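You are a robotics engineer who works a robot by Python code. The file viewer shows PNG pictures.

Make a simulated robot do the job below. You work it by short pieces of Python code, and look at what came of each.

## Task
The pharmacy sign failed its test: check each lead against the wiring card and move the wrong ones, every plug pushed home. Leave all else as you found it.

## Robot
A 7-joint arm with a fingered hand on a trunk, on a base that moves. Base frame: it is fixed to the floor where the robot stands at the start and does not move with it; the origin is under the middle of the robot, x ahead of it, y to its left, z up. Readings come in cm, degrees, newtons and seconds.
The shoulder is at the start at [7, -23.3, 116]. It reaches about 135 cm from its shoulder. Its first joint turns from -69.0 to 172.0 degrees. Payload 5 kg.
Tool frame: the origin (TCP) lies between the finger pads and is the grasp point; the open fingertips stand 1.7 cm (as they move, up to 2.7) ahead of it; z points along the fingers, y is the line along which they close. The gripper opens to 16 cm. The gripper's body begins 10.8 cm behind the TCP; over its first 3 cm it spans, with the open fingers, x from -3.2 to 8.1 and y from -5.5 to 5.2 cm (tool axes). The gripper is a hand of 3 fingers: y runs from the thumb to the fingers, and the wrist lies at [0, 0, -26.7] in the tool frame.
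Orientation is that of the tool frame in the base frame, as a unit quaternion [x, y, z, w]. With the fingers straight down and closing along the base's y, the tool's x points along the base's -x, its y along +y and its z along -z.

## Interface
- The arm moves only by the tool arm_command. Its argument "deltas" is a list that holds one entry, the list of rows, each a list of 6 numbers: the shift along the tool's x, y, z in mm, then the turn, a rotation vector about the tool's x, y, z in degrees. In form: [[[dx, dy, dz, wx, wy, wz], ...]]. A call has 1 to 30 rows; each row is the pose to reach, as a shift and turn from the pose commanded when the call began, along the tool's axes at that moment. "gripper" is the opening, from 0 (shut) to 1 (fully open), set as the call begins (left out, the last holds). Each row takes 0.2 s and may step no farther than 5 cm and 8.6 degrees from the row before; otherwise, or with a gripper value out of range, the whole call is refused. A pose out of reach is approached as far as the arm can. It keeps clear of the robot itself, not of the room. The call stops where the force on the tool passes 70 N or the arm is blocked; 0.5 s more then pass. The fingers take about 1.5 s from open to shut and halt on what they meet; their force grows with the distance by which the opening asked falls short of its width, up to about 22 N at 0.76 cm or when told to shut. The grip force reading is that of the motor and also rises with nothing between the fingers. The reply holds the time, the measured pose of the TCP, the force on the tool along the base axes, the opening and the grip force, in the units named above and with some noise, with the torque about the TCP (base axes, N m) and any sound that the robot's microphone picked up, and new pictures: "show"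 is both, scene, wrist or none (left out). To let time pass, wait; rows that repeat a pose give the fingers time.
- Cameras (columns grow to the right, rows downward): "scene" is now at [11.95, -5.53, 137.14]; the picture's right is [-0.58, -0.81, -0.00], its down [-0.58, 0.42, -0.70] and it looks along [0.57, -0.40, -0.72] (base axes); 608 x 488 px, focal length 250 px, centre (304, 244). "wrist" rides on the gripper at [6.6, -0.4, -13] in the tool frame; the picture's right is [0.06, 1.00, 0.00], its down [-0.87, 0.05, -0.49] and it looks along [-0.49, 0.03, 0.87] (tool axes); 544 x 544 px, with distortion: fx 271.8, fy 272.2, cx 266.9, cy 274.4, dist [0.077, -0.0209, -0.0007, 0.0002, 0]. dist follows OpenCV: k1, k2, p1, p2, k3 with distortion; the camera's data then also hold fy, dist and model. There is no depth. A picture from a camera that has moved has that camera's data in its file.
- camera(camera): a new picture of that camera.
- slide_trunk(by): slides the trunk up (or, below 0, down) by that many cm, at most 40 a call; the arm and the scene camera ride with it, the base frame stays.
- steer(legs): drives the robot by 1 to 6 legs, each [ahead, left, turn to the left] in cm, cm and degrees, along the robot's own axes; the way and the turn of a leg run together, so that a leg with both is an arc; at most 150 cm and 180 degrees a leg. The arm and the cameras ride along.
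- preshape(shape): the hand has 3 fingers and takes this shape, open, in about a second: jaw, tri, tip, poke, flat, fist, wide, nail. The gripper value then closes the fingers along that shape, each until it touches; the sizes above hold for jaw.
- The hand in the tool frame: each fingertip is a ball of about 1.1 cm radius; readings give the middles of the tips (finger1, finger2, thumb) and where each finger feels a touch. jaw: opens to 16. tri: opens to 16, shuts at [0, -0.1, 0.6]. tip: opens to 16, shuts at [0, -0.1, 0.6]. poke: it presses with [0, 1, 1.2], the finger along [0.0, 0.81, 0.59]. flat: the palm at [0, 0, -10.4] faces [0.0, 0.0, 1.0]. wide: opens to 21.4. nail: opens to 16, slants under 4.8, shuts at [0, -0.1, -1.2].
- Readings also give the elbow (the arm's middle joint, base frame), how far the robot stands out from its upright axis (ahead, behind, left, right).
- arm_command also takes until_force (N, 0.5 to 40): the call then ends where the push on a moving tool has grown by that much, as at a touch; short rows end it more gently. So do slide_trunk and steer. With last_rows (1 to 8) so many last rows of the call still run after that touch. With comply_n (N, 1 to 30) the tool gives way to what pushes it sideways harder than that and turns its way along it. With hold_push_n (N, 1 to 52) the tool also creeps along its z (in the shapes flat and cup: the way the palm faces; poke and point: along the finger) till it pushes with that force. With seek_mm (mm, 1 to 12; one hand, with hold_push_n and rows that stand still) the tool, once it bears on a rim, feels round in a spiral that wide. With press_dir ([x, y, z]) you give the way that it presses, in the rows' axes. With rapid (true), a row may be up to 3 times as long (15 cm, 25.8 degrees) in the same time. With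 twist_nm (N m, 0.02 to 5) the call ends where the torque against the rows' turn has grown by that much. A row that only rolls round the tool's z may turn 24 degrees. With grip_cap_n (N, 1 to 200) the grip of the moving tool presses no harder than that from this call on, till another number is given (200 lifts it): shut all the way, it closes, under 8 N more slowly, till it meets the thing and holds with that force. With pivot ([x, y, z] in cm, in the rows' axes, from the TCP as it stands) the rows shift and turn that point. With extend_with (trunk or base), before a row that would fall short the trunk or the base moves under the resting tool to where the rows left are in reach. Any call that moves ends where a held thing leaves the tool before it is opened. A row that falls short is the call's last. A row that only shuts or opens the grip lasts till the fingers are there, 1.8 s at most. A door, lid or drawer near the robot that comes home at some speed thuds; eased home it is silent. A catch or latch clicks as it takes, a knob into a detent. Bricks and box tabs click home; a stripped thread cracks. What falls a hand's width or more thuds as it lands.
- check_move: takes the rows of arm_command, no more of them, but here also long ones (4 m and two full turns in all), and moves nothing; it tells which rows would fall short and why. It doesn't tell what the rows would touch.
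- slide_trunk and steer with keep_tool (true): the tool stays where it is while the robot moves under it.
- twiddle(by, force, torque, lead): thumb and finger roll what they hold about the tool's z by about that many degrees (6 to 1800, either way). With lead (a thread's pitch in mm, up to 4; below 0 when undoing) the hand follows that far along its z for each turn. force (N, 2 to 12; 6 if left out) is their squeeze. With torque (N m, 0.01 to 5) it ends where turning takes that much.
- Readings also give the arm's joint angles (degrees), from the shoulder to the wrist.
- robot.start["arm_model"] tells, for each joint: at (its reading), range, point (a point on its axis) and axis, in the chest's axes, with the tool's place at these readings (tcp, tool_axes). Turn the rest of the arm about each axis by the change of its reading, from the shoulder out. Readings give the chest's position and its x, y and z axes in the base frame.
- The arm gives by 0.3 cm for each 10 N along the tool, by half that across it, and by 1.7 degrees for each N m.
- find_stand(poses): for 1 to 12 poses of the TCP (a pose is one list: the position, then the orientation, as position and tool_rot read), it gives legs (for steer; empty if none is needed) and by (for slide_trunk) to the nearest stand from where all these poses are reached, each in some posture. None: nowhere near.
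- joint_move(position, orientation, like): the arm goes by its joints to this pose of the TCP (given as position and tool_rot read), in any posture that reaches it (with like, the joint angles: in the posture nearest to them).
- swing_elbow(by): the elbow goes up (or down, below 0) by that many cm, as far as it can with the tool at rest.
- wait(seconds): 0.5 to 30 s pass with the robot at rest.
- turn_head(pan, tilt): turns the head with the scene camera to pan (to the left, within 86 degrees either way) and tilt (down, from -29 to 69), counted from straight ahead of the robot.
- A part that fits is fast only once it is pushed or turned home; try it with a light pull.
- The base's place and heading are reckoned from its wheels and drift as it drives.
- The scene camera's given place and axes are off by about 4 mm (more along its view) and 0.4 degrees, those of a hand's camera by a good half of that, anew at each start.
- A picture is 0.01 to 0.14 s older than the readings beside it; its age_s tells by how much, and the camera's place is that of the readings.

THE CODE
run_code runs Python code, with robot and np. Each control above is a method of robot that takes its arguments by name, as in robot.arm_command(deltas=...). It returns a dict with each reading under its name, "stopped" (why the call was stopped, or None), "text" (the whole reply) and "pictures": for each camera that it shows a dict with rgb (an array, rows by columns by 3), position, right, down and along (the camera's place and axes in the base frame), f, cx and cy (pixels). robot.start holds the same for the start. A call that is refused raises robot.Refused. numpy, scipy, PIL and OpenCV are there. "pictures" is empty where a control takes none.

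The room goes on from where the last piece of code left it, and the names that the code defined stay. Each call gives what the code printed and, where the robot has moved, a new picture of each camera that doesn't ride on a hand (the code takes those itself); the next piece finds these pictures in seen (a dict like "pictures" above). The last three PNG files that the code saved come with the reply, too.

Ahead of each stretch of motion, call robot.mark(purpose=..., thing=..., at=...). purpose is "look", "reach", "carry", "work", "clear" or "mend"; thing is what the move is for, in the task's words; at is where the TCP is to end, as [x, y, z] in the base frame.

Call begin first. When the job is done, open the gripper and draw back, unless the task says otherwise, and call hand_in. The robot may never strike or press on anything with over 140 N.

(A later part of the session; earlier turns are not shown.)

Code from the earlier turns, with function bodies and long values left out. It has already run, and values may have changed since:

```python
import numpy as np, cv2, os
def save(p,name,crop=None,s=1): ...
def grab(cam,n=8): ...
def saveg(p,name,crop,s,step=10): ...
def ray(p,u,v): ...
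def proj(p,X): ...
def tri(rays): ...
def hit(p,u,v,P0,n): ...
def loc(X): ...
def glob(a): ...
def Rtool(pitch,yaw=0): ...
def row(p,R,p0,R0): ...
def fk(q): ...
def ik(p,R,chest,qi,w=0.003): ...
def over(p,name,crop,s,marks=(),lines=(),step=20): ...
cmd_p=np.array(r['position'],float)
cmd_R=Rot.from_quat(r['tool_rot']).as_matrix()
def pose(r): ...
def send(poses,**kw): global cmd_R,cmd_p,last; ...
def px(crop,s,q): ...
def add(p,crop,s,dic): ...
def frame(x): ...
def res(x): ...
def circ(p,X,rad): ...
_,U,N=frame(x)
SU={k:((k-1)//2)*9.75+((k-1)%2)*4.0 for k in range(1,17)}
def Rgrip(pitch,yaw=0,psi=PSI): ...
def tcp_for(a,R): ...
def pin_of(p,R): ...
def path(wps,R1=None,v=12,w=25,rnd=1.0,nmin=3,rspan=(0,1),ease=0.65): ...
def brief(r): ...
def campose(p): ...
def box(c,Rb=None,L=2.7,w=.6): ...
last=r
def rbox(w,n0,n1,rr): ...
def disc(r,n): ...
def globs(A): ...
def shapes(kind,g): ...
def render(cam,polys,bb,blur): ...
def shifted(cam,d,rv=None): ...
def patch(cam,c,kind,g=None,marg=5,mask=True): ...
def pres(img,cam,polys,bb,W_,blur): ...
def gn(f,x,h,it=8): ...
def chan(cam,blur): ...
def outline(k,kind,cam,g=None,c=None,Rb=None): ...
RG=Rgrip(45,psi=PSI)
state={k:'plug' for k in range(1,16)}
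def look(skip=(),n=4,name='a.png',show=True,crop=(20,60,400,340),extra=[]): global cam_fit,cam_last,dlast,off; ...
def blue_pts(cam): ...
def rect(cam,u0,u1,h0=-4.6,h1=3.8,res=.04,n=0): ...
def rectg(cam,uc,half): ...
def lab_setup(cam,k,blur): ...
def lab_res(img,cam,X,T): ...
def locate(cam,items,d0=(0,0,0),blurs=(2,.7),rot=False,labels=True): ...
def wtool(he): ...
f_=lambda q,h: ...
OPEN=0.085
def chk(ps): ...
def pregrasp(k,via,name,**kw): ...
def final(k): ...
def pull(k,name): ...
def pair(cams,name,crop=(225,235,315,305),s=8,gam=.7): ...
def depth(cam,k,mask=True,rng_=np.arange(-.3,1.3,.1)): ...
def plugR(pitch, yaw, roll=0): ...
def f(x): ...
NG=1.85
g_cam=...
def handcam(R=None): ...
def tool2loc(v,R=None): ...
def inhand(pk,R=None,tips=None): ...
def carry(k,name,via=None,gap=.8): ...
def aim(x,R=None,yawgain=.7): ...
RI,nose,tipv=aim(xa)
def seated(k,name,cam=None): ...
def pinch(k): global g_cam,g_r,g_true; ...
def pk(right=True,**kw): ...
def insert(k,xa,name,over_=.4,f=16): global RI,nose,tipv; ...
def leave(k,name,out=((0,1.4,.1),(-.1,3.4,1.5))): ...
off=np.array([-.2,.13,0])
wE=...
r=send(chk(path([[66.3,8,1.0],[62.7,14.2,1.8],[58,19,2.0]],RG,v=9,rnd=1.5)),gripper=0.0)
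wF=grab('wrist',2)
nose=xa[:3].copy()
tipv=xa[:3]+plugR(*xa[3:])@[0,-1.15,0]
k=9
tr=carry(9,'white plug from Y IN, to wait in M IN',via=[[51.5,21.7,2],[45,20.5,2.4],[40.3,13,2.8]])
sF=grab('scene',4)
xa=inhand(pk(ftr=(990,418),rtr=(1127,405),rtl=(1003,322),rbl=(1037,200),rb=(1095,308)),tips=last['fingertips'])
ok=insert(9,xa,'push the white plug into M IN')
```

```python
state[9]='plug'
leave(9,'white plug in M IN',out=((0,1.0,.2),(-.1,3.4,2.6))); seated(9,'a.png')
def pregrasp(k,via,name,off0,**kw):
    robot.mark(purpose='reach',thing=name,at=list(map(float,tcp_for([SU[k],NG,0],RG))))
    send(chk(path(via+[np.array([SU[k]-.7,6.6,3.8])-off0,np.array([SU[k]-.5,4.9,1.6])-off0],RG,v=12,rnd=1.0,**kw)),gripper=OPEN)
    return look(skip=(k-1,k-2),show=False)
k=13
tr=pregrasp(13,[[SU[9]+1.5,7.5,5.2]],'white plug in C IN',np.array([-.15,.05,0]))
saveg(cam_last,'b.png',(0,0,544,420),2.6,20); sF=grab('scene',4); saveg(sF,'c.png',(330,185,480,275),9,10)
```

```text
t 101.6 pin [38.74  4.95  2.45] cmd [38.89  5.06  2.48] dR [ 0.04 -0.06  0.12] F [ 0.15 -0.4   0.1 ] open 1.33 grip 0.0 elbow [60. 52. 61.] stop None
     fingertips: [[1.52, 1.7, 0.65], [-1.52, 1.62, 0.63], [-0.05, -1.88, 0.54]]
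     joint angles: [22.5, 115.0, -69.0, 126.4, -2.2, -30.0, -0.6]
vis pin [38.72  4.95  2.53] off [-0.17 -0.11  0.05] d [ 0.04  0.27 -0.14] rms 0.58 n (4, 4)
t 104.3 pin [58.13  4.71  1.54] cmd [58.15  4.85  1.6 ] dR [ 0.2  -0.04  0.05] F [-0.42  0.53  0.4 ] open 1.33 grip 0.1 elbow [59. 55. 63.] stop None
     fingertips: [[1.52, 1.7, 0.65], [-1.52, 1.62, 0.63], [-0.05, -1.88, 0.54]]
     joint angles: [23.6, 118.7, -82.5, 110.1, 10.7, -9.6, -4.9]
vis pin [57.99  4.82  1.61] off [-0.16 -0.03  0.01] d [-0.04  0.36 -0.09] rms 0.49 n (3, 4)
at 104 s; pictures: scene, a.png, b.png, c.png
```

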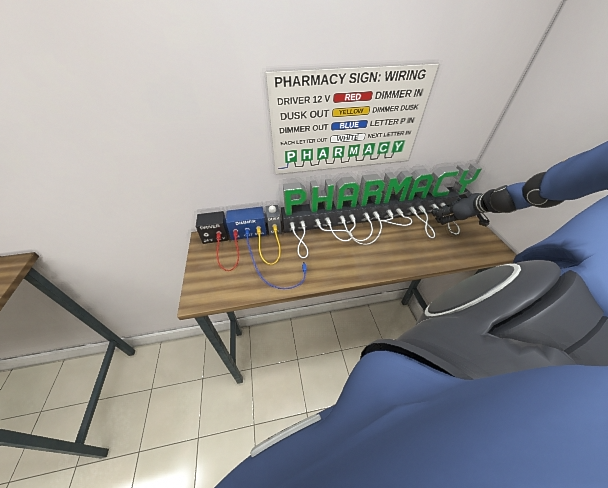

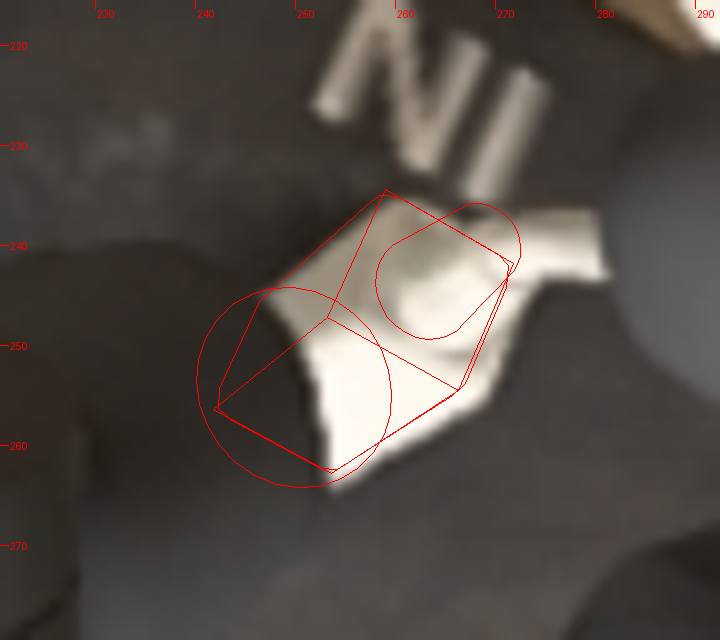

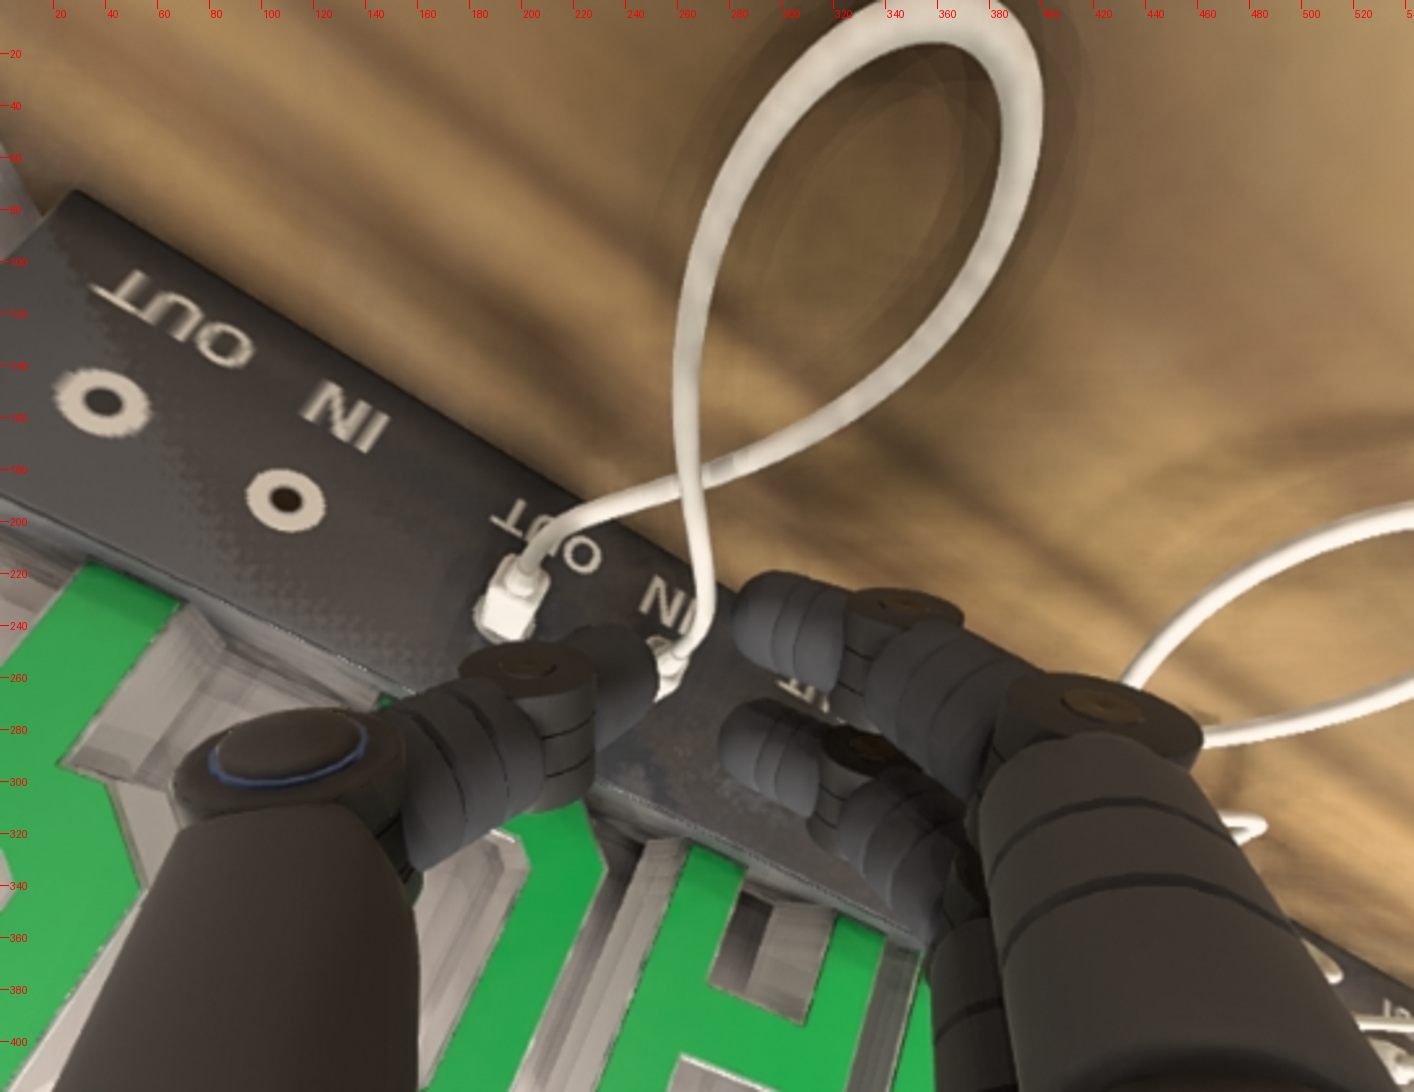

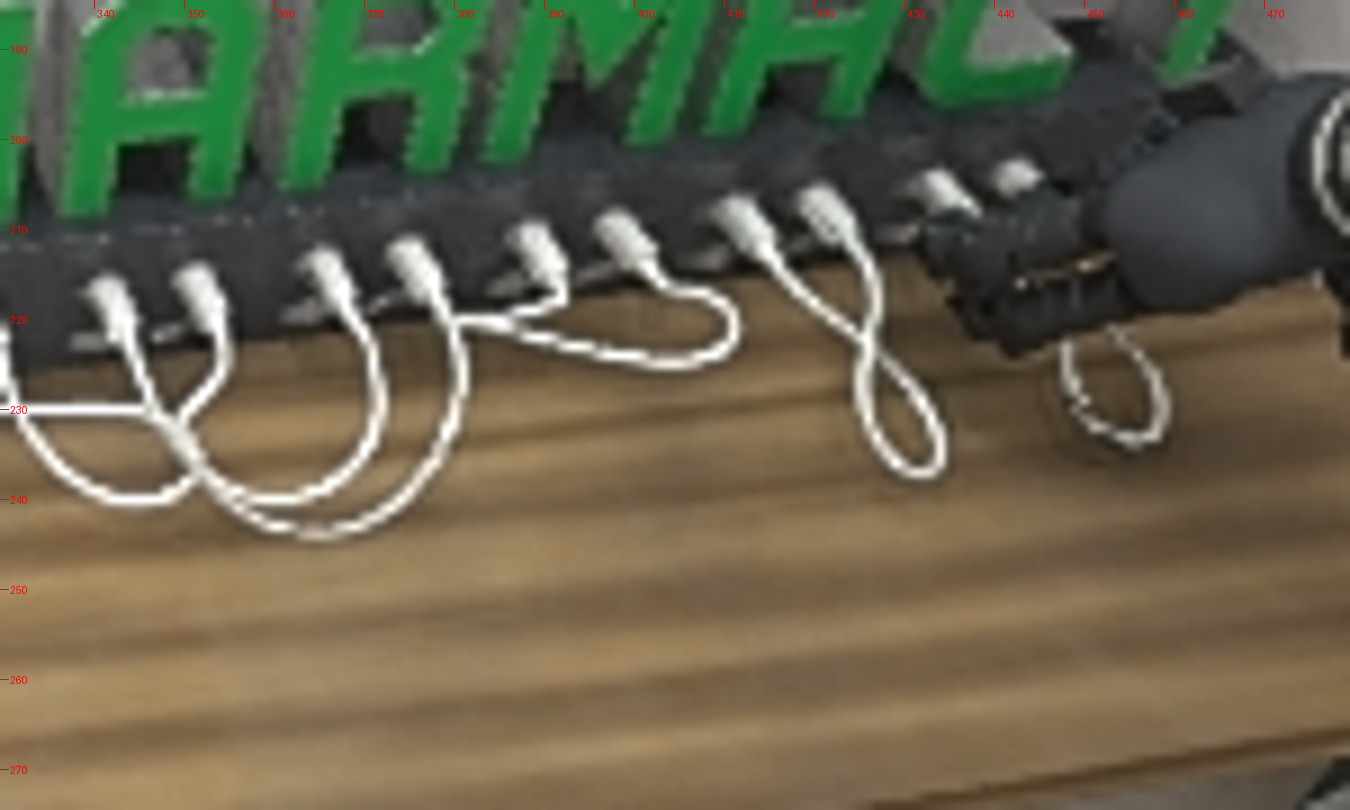

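```python
def take(k,name,low=0.):
    global wE,nose,tipv
    tgt=np.array([SU[k]-.04,1.9,-.04])
    send(path([np.array([SU[k]-.4,4.0,.35-low])-off,np.array([SU[k]-.08,3.2,-.1-low*.5])-off,tgt-off],RG,v=3.5,rnd=.25),until_force=5)
    if last['stopped']: look(skip=(k,k-1,k-2,k+1),crop=(150,160,450,360)); return False
    tr=look(skip=(k,k-1,k-2,k+1),show=False,n=2)
    if np.abs(tr-tgt).max()>.22: seated(k,'b.png'); return False
    pinch(k); r=pull(k,name); wE=grab('wrist',1)
    nose=np.array([.1,-1.55,-.02]); tipv=np.array([.12,-2.7,-.1])
    if 'pop' not in r['text'] or not isinstance(r['touch'][1],(list,np.ndarray)): pair([g_cam,wE],'a.png'); return False
    return True
print(r.get('touch'))
if take(13,'the white plug in C IN'):
    off_c=np.array([-.17,.05,0]); k=15
    tr=carry(15,'white plug from C IN, to Y IN',gap=.9); print('tip',tr+tipv-[SU[k],0,0]); pair([wE,cam_last],'a.png')
```

```text
[None, [-1.11, 0.5, 0.69], [-0.28, -0.52, 0.49]]
t 106.3 pin [58.39  1.73 -0.16] cmd [58.62  1.93 -0.05] dR [0.27 0.09 0.18] F [-1.1   0.95 -0.5 ] open 1.31 grip 0.1 elbow [60. 53. 61.] stop None
     fingertips: [[1.52, 1.7, 0.65], [-1.52, 1.62, 0.63], [-0.05, -1.88, 0.54]]
     joint angles: [23.3, 115.5, -80.4, 106.3, 8.7, -9.1, -4.6]
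vis pin [58.36  1.81 -0.06] off [-0.27 -0.11 -0.  ] d [-0.11  0.4  -0.13] rms 0.48 n (1, 4)
t 107.6 pin [58.59  1.72 -0.08] cmd [58.62  1.93 -0.05] dR [ 0.27 -0.12  0.22] F [ 3.18 -1.7   0.2 ] open 0.14 grip 21.3 elbow [60. 53. 61.] stop None
     mean force: [0.06, -1.28, 0.37]
     fingertips: [[1.55, 0.29, 0.35], [-1.51, 1.22, 0.6], [0.0, -1.23, 0.37]]
     touch: [-, [-1.16, 0.57, 0.59], [-0.39, -0.42, 0.6]]
     joint angles: [23.4, 115.5, -80.4, 106.3, 8.7, -9.2, -4.5]
t 109.4 pin [58.46  4.13 -0.16] cmd [58.62  4.33 -0.05] dR [ 0.23 -0.1   0.32] F [ 0.45  0.01 -0.5 ] open 0.04 grip 9.7 elbow [60. 54. 62.] stop None
     fingertips: [[1.59, 0.06, 0.12], [-1.5, 1.41, 0.64], [-0.04, -0.99, 0.4]]
     touch: [-, [-1.09, 0.74, 0.56], [-0.25, -0.27, 0.48]]
     joint angles: [23.3, 116.9, -83.0, 108.5, 11.4, -9.8, -5.3]
     heard: pop
t 111.5 pin [68.14  3.5   0.07] cmd [68.3   3.55  0.1 ] dR [0.07 0.34 0.06] F [ 0.16  0.81 -0.8 ] open 0.0 grip 10.0 elbow [60. 54. 61.] stop None
     fingertips: [[1.46, 0.39, 0.39], [-1.5, 1.41, 0.64], [0.02, -0.97, 0.52]]
     touch: [-, [-1.16, 0.82, 0.61], [-0.29, -0.31, 0.52]]
     joint angles: [23.8, 116.0, -86.8, 97.7, 14.2, -0.1, -4.1]
vis pin [68.08  3.5   0.18] off [-0.22 -0.05  0.08] d [-0.34  0.39 -0.07] rms 0.43 n (0, 2)
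tip [-0.05  0.8   0.08]
at 112 s; pictures: scene, a.png
```

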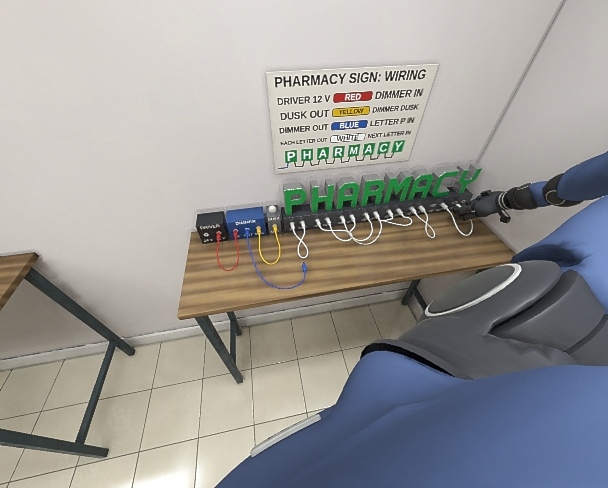

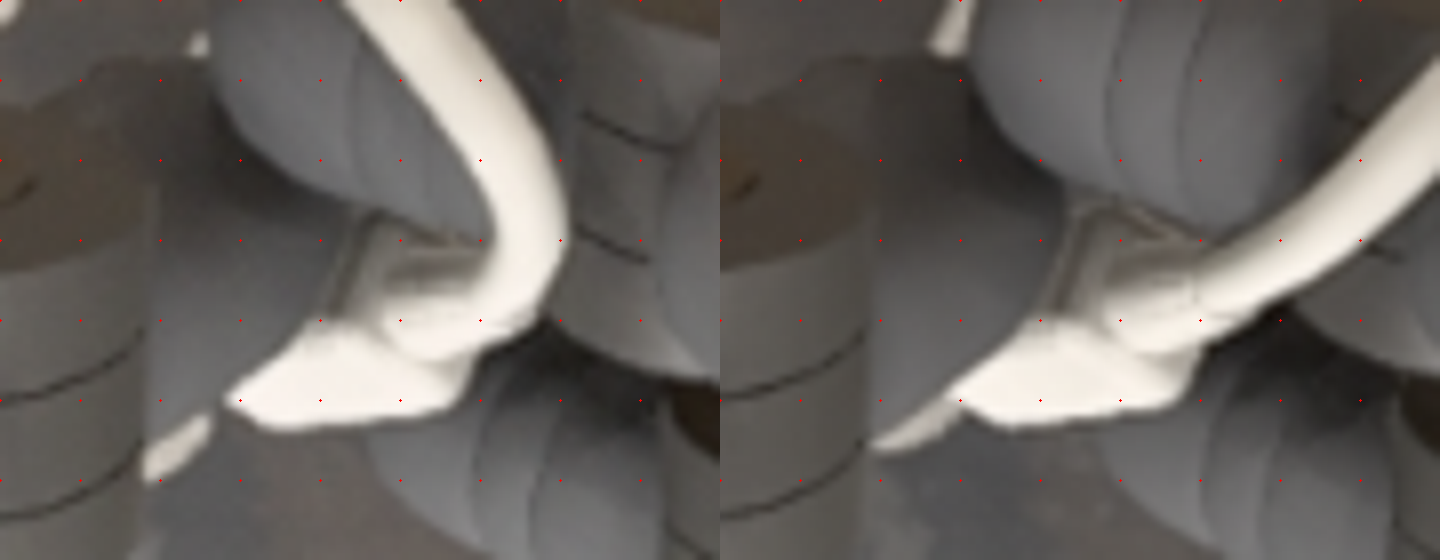

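```python
xa=inhand(pk(ftr=(1008,428),rtr=(1178,403),rtl=(1045,320),rbl=(1090,200),rb=(1145,305),re=(1215,295)),tips=last['fingertips'])
ok=insert(15,xa,'push the white plug home in Y IN'); print(ok); seated(15,'a.png')
```

```text
nose [-0.04 -1.53 -0.07] pitch,yaw,roll [ 2.48 -5.08  1.3 ] pin tip [ 0.06 -2.68 -0.12] rms 0.8132347703009385
tips in plug frame [array([ 0.98,  3.05, -1.45]), array([-1.42,  1.64,  0.  ]), array([ 1.41,  1.63, -0.14])]
t 114.0 pin [68.65  1.74 -0.05] cmd [68.57  1.52 -0.08] dR [0.06 0.17 0.  ] F [0.31 8.46 2.2 ] open 0.0 grip 22.3 elbow [61. 53. 59.] stop None
     fingertips: [[1.57, 0.29, 0.4], [-1.54, 1.47, 0.7], [-0.01, -0.72, 0.35]]
     touch: [-, [-1.05, 0.86, 0.63], [-0.17, -0.11, 0.47]]
     joint angles: [24.4, 114.0, -88.0, 94.1, 18.1, 2.9, -6.6]
vis pin [68.46  1.8  -0.08] off [-0.11  0.27 -0.  ] d [-0.23  0.49 -0.06] rms 0.39 n (0, 2)
nose [ 0.08  0.27 -0.09]
False
at 114 s; pictures: scene, a.png
```

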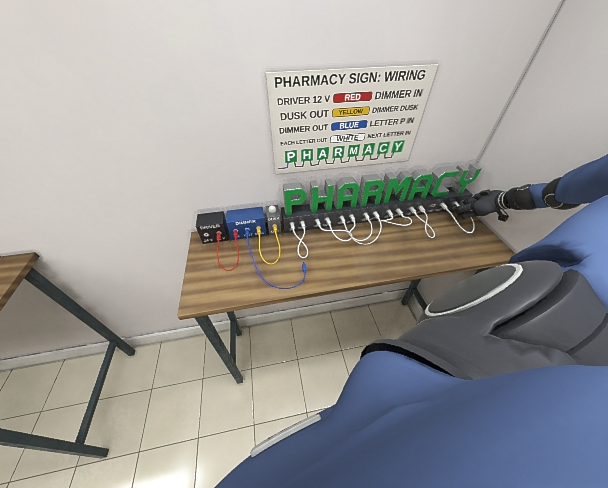

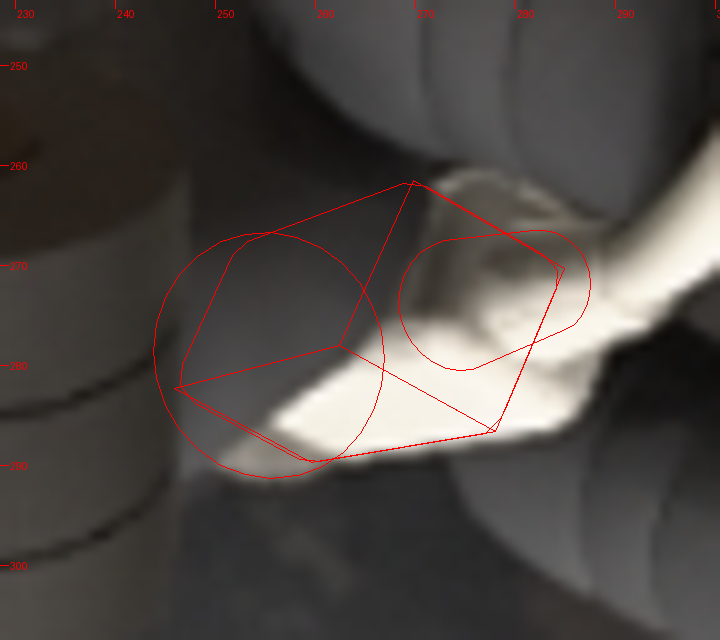

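```python
c=pin_of(cmd_p,cmd_R)
ps=path([c+[.25,-.15,0],c+[.28,-.7,0]],cmd_R,v=1.5,rnd=0,ease=0); ps.append((ps[-1][0]+.55*N,cmd_R))
r=send(ps,until_force=14,last_rows=1)
tr=look(skip=(13,14,15,16),show=False,n=3); seated(15,'a.png')
```

```text
t 115.1 pin [68.84  1.19  0.05] cmd [68.85  1.37 -0.08] dR [0.07 0.07 0.28] F [-1.95  5.76  2.1 ] open 0.0 grip 21.9 elbow [60. 53. 59.] stop None
     fingertips: [[1.47, 0.21, 0.28], [-1.51, 1.59, 0.77], [-0.01, -0.72, 0.35]]
     touch: [-, [-1.19, 0.95, 0.73], [-0.14, -0.09, 0.38]]
     joint angles: [24.4, 113.8, -87.8, 93.6, 18.1, 3.3, -6.5]
     heard: snap
vis pin [68.62  1.59  0.05] off [-0.23  0.22  0.14] d [-0.1   0.54 -0.2 ] rms 0.38 n (0, 2)
at 115 s; pictures: scene, a.png
```

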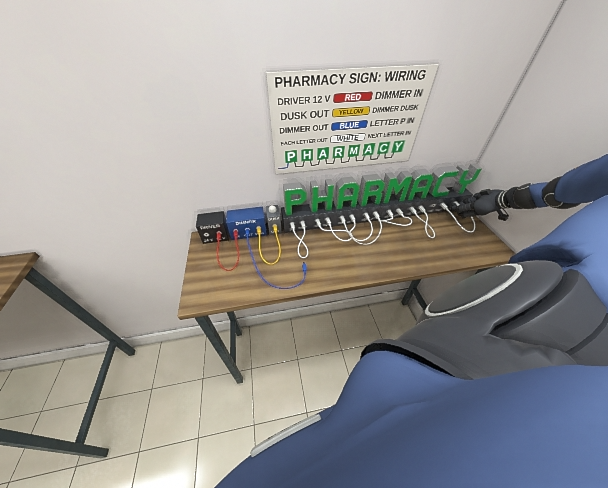

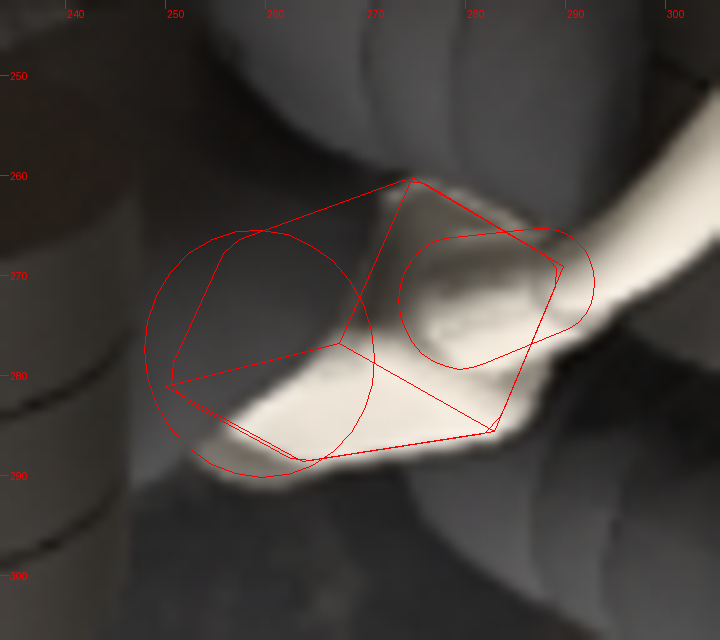

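```python
state[15]='plug'
def leave(k,name,out=((0,1.3,.15),(-.3,3.4,2.2))):
    robot.mark(purpose='clear',thing=name,at=list(map(float,tcp_for([SU[k],5.2,2],RG))))
    c=pin_of(cmd_p,cmd_R); c[0]=SU[k]-off[0]-.05
    send(path([c+[0,.2,0]],cmd_R,nmin=1)+path([c+[0,.2,0]]+[c+o for o in out],RG,v=5,rnd=.3,rspan=(.2,1))[1:],gripper=OPEN)
    return look(skip=(k-1,k-2),show=False,n=3)
leave(15,'white plug in Y IN'); seated(15,'a.png')
k=11
tr=pregrasp(11,[[SU[15]-2,7.5,5.2]],"white plug in the second A's IN",np.array([-.05,0,0]))
saveg(cam_last,'b.png',(0,0,544,420),2.6,20); sF=grab('scene',4); saveg(sF,'c.png',(330,185,480,275),9,10)
```

```text
t 116.5 pin [68.16  4.51  2.24] cmd [68.13  4.77  2.12] dR [ 0.13  0.15 -0.13] F [-0.04 -0.31 -0.3 ] open 1.45 grip 0.0 elbow [60. 55. 63.] stop None
     fingertips: [[1.52, 1.78, 0.6], [-1.46, 1.85, 0.55], [0.0, -1.9, 0.46]]
     joint angles: [23.8, 118.3, -86.9, 99.7, 14.5, 0.1, -3.7]
vis pin [67.91  4.68  2.17] off [-0.22 -0.09  0.06] d [-0.23  0.45 -0.03] rms 0.49 n (2, 2)
t 119.3 pin [48.15  4.6   1.62] cmd [48.3  4.9  1.6] dR [ 0.13  0.15 -0.13] F [ 0.42 -0.75 -0.9 ] open 1.46 grip 0.1 elbow [59. 53. 63.] stop None
     fingertips: [[1.49, 1.71, 0.62], [-1.46, 1.85, 0.55], [0.0, -1.9, 0.46]]
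     joint angles: [22.4, 117.5, -75.9, 119.0, 5.1, -20.4, -3.5]
vis pin [48.05  4.67  1.55] off [-0.25 -0.23 -0.05] d [-0.12  0.3  -0.27] rms 0.51 n (2, 4)
at 119 s; pictures: scene, a.png, b.png, c.png
```

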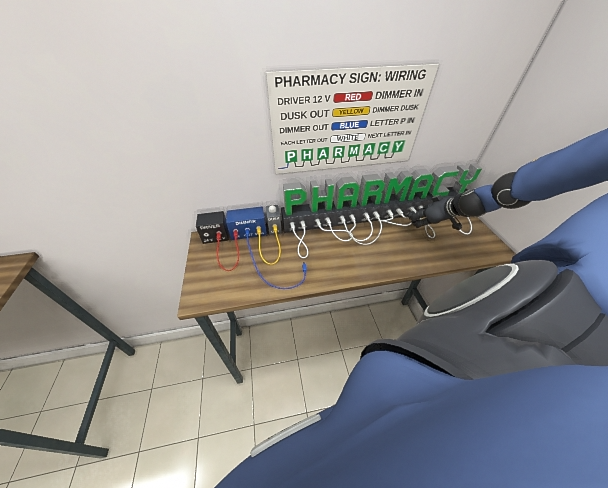

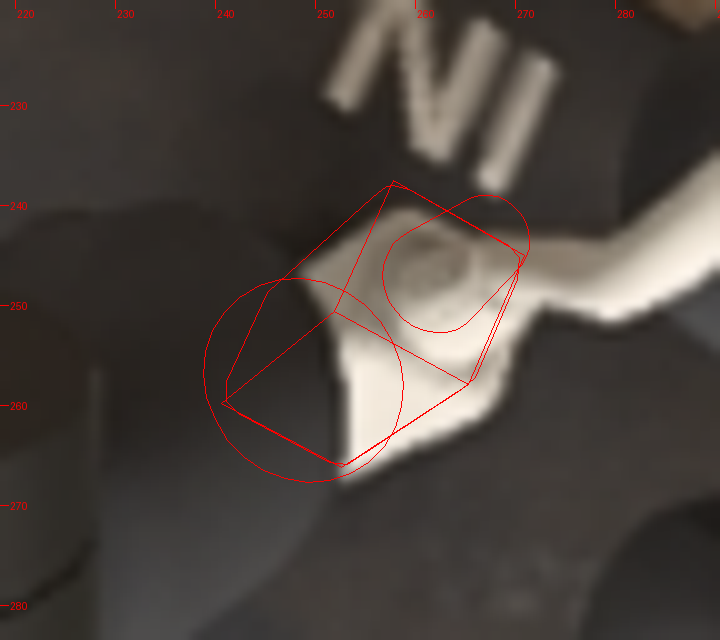

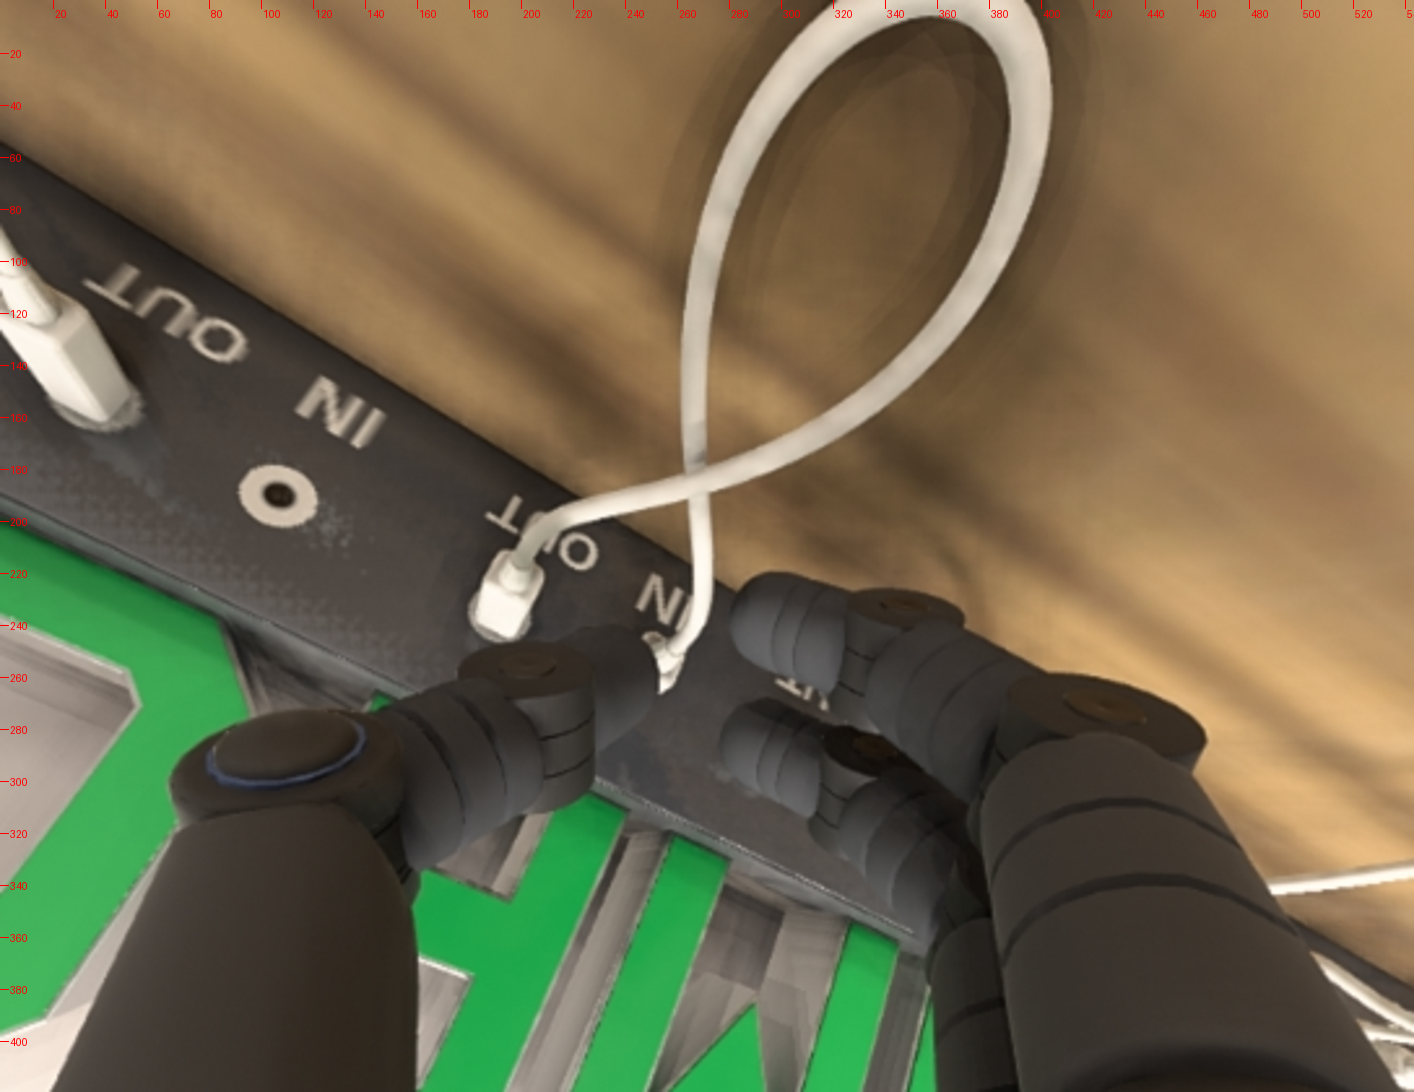

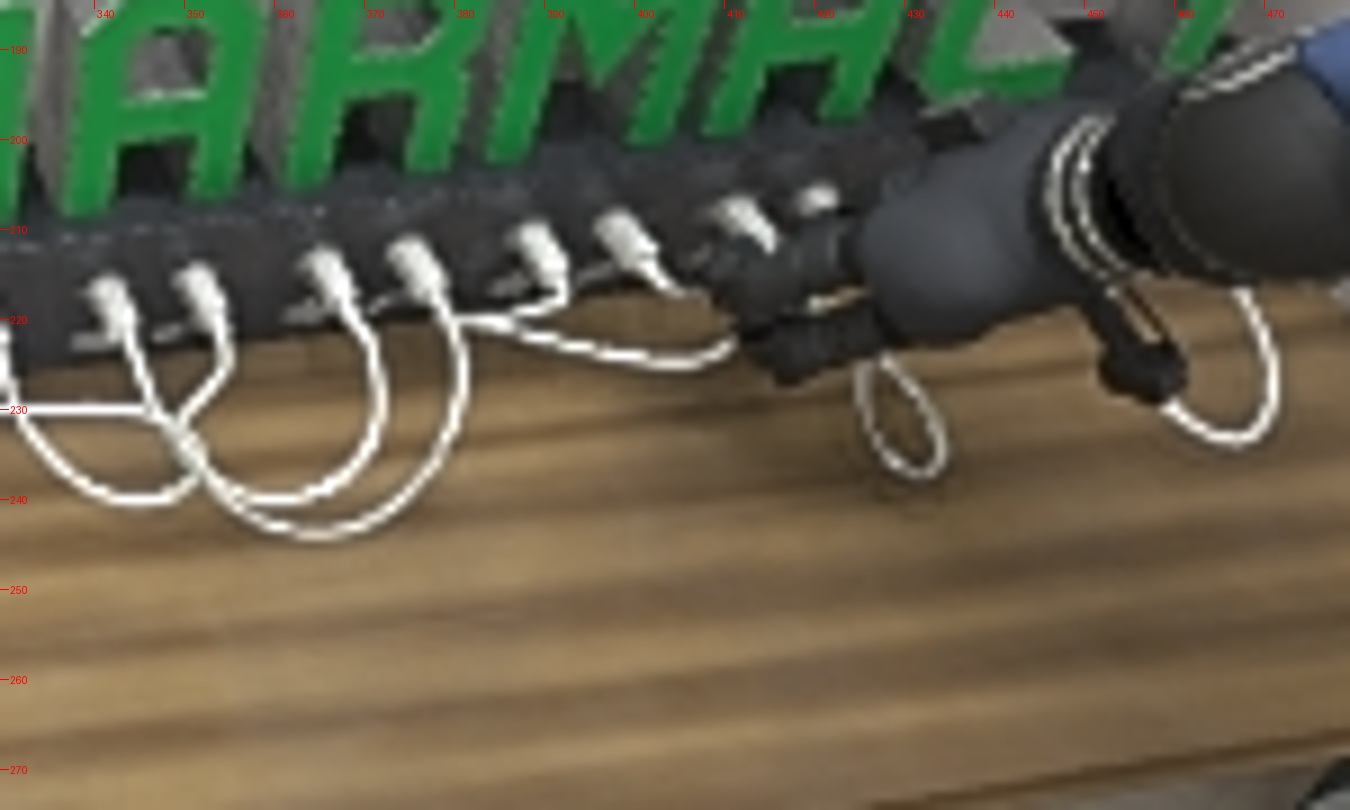

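```python
if take(11,"the white plug in the second A's IN"):
    off_c=np.array([-.2,-.02,0.03]); k=13
    tr=carry(13,"white plug from the second A's IN, to C IN",gap=.9); print('tip',tr+tipv-[SU[k],0,0]); pair([wE,cam_last],'a.png')
```

```text
t 121.3 pin [48.78  2.08  0.03] cmd [48.96  2.13  0.01] dR [0.28 0.24 0.16] F [ 0.46  1.   -0.8 ] open 1.4 grip 0.0 elbow [60. 52. 61.] stop None
     fingertips: [[1.49, 1.71, 0.62], [-1.44, 1.7, 0.59], [0.0, -1.75, 0.5]]
     joint angles: [22.2, 114.6, -74.3, 115.3, 3.6, -19.4, -3.4]
vis pin [48.77  2.09  0.01] off [-0.19 -0.04 -0.01] d [-0.02  0.3  -0.13] rms 0.44 n (1, 4)
t 122.2 pin [48.75  2.08  0.02] cmd [48.96  2.13  0.01] dR [ 0.24  0.16 -0.09] F [-0.22  1.43  0.9 ] open 0.31 grip 0.0 elbow [60. 52. 61.] stop None
     mean force: [-0.89, 0.13, 0.24]
     fingertips: [[1.49, 0.89, 0.59], [-1.47, 1.38, 0.65], [0.0, -1.55, 0.59]]
     touch: [-, [-1.14, 0.58, 0.72], [-0.5, -0.61, 0.49]]
     joint angles: [22.2, 114.6, -74.3, 115.4, 3.6, -19.5, -3.4]
t 123.8 pin [48.78  4.24 -0.01] cmd [48.96  4.53  0.01] dR [ 0.13  0.15 -0.13] F [-0.28  0.35  0.9 ] open 0.02 grip 22.2 elbow [59. 52. 62.] stop None
     fingertips: [[1.44, -0.03, 0.3], [-1.46, 1.31, 0.7], [-0.02, -1.05, 0.35]]
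     touch: [-, [-1.15, 0.6, 0.59], [-0.2, -0.41, 0.43]]
     joint angles: [22.1, 116.0, -76.8, 117.4, 6.4, -20.1, -4.3]
     heard: pop
t 125.8 pin [58.42  3.27  0.3 ] cmd [58.58  3.62  0.07] dR [ 0.24  0.16 -0.09] F [ 0.19 -0.31  0.6 ] open 0.02 grip 22.6 elbow [60. 53. 62.] stop None
     fingertips: [[1.44, -0.03, 0.3], [-1.46, 1.31, 0.7], [-0.02, -1.05, 0.35]]
     touch: [-, [-1.15, 0.68, 0.63], [-0.26, -0.45, 0.38]]
     joint angles: [22.5, 116.8, -81.4, 108.1, 10.3, -9.8, -4.4]
vis pin [58.32  3.5   0.23] off [-0.26 -0.12  0.16] d [-0.06  0.44 -0.12] rms 0.54 n (2, 4)
tip [-0.06  0.8   0.13]
at 126 s; pictures: scene, a.png
```

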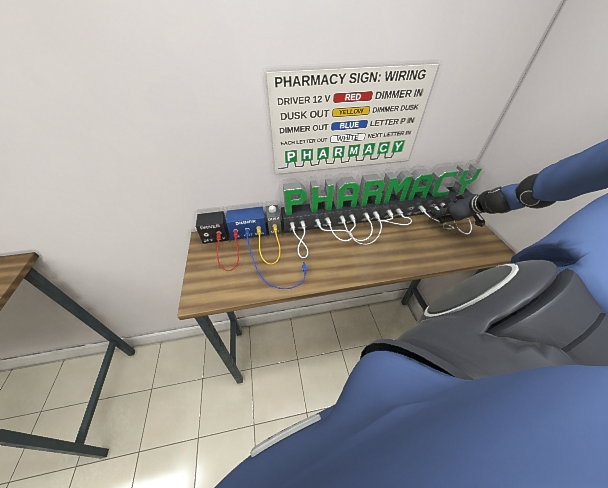

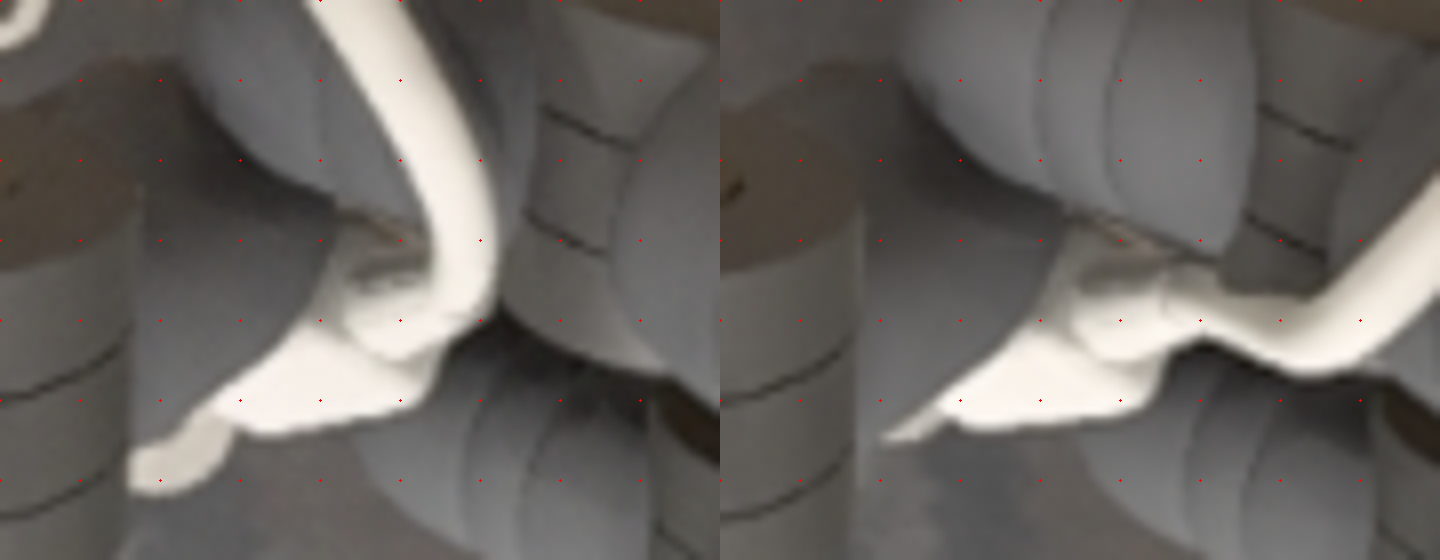

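```python
def insert(k,xa,name,over_=.55,f=18):
    global RI,nose,tipv
    RI,nose,tipv=aim(xa)
    robot.mark(purpose='work',thing=name,at=list(map(float,tcp_for(np.array([SU[k],0,0])-nose,RI))))
    t=np.array([SU[k],0,0])-tipv-off
    ps=path([t+[0,.35,0],t+[0,-.5,0],t+[.15,-1.15-over_,0]],RI,v=1.9,rnd=0,rspan=(0,.2),ease=0)
    ps.append((ps[-1][0]+.5*N-.1*U,RI))
    r=send(ps,until_force=f,last_rows=1)
    tr=look(skip=(k,k-1,k-2,k+1),show=False,n=2); print('nose',tr+nose-[SU[k],0,0])
    return 'snap' in r['text']
xa=inhand(pk(ftr=(990,430),rtr=(1146,405),rtl=(1022,326),rbl=(1065,208),rb=(1118,312),re=(1180,298)),tips=last['fingertips'])
ok=insert(13,xa,'push the white plug home in C IN'); print(ok); seated(13,'a.png')
if ok:
    state[13]='plug'
    leave(13,'white plug in C IN'); seated(13,'a.png')
    k=9
    robot.mark(purpose='reach',thing='white plug waiting in M IN',at=list(map(float,tcp_for([SU[k],NG,0],RG))))
    send(chk(path([[SU[13]-2,7.8,5.2],[SU[9]+1,8.2,4.6],[SU[9]-.1,6.6,2.8]],RG,v=12,rnd=1.0)),gripper=OPEN)
    look(skip=(7,8,9),show=False); cA=cam_fit
    saveg(cam_last,'b.png',(0,0,544,420),2.6,20); sF=grab('scene',4); saveg(sF,'c.png',(330,185,480,275),9,10)
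```

```text
nose [ 0.03 -1.75 -0.04] pitch,yaw,roll [ 2.96 -4.4   1.07] pin tip [ 0.12 -2.89 -0.1 ] rms 0.6982333436501982
tips in plug frame [array([ 1.25,  3.17, -1.29]), array([-1.39,  1.78, -0.08]), array([ 1.39,  1.94, -0.01])]
t 127.7 pin [58.89  1.94 -0.05] cmd [58.85  1.82 -0.2 ] dR [ 0.15 -0.06  0.45] F [-1.38  2.96  2.2 ] open 0.02 grip 21.9 elbow [60. 53. 60.] stop None
     fingertips: [[1.5, -0.05, 0.31], [-1.51, 1.41, 0.73], [0.02, -1.08, 0.23]]
     touch: [-, [-1.09, 0.83, 0.59], [-0.19, -0.29, 0.39]]
     joint angles: [23.0, 115.0, -83.1, 105.1, 15.3, -7.5, -8.0]
     heard: snap
vis pin [58.7   1.91 -0.04] off [-0.15  0.09  0.16] d [-0.06  0.46 -0.14] rms 0.58 n (1, 4)
nose [0.13 0.16 0.  ]
True
t 129.2 pin [58.21  5.14  1.81] cmd [58.3   5.22  2.  ] dR [ 0.27 -0.12  0.22] F [-0.57 -1.94  0.  ] open 1.45 grip 0.0 elbow [59. 55. 64.] stop None
     fingertips: [[1.44, 2.11, 0.62], [-1.46, 1.68, 0.58], [-0.02, -1.87, 0.55]]
     joint angles: [22.6, 119.2, -82.5, 110.4, 11.7, -9.7, -4.6]
vis pin [58.08  5.19  1.94] off [-0.22 -0.03 -0.05] d [-0.13  0.46 -0.19] rms 0.52 n (4, 4)
t 131.8 pin [38.85  6.48  2.86] cmd [38.9  6.6  2.8] dR [ 0.27 -0.01  0.2 ] F [-0.07 -0.63  0.7 ] open 1.42 grip 0.0 elbow [59. 52. 62.] stop None
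     fingertips: [[1.52, 1.68, 0.56], [-1.46, 1.68, 0.58], [-0.02, -1.87, 0.55]]
     joint angles: [21.5, 116.5, -70.1, 128.0, 0.2, -30.3, -1.1]
vis pin [38.79  6.44  2.77] off [-0.11 -0.16 -0.03] d [-0.05  0.31 -0.24] rms 0.52 n (3, 4)
at 132 s; pictures: scene, a.png, b.png, c.png
```

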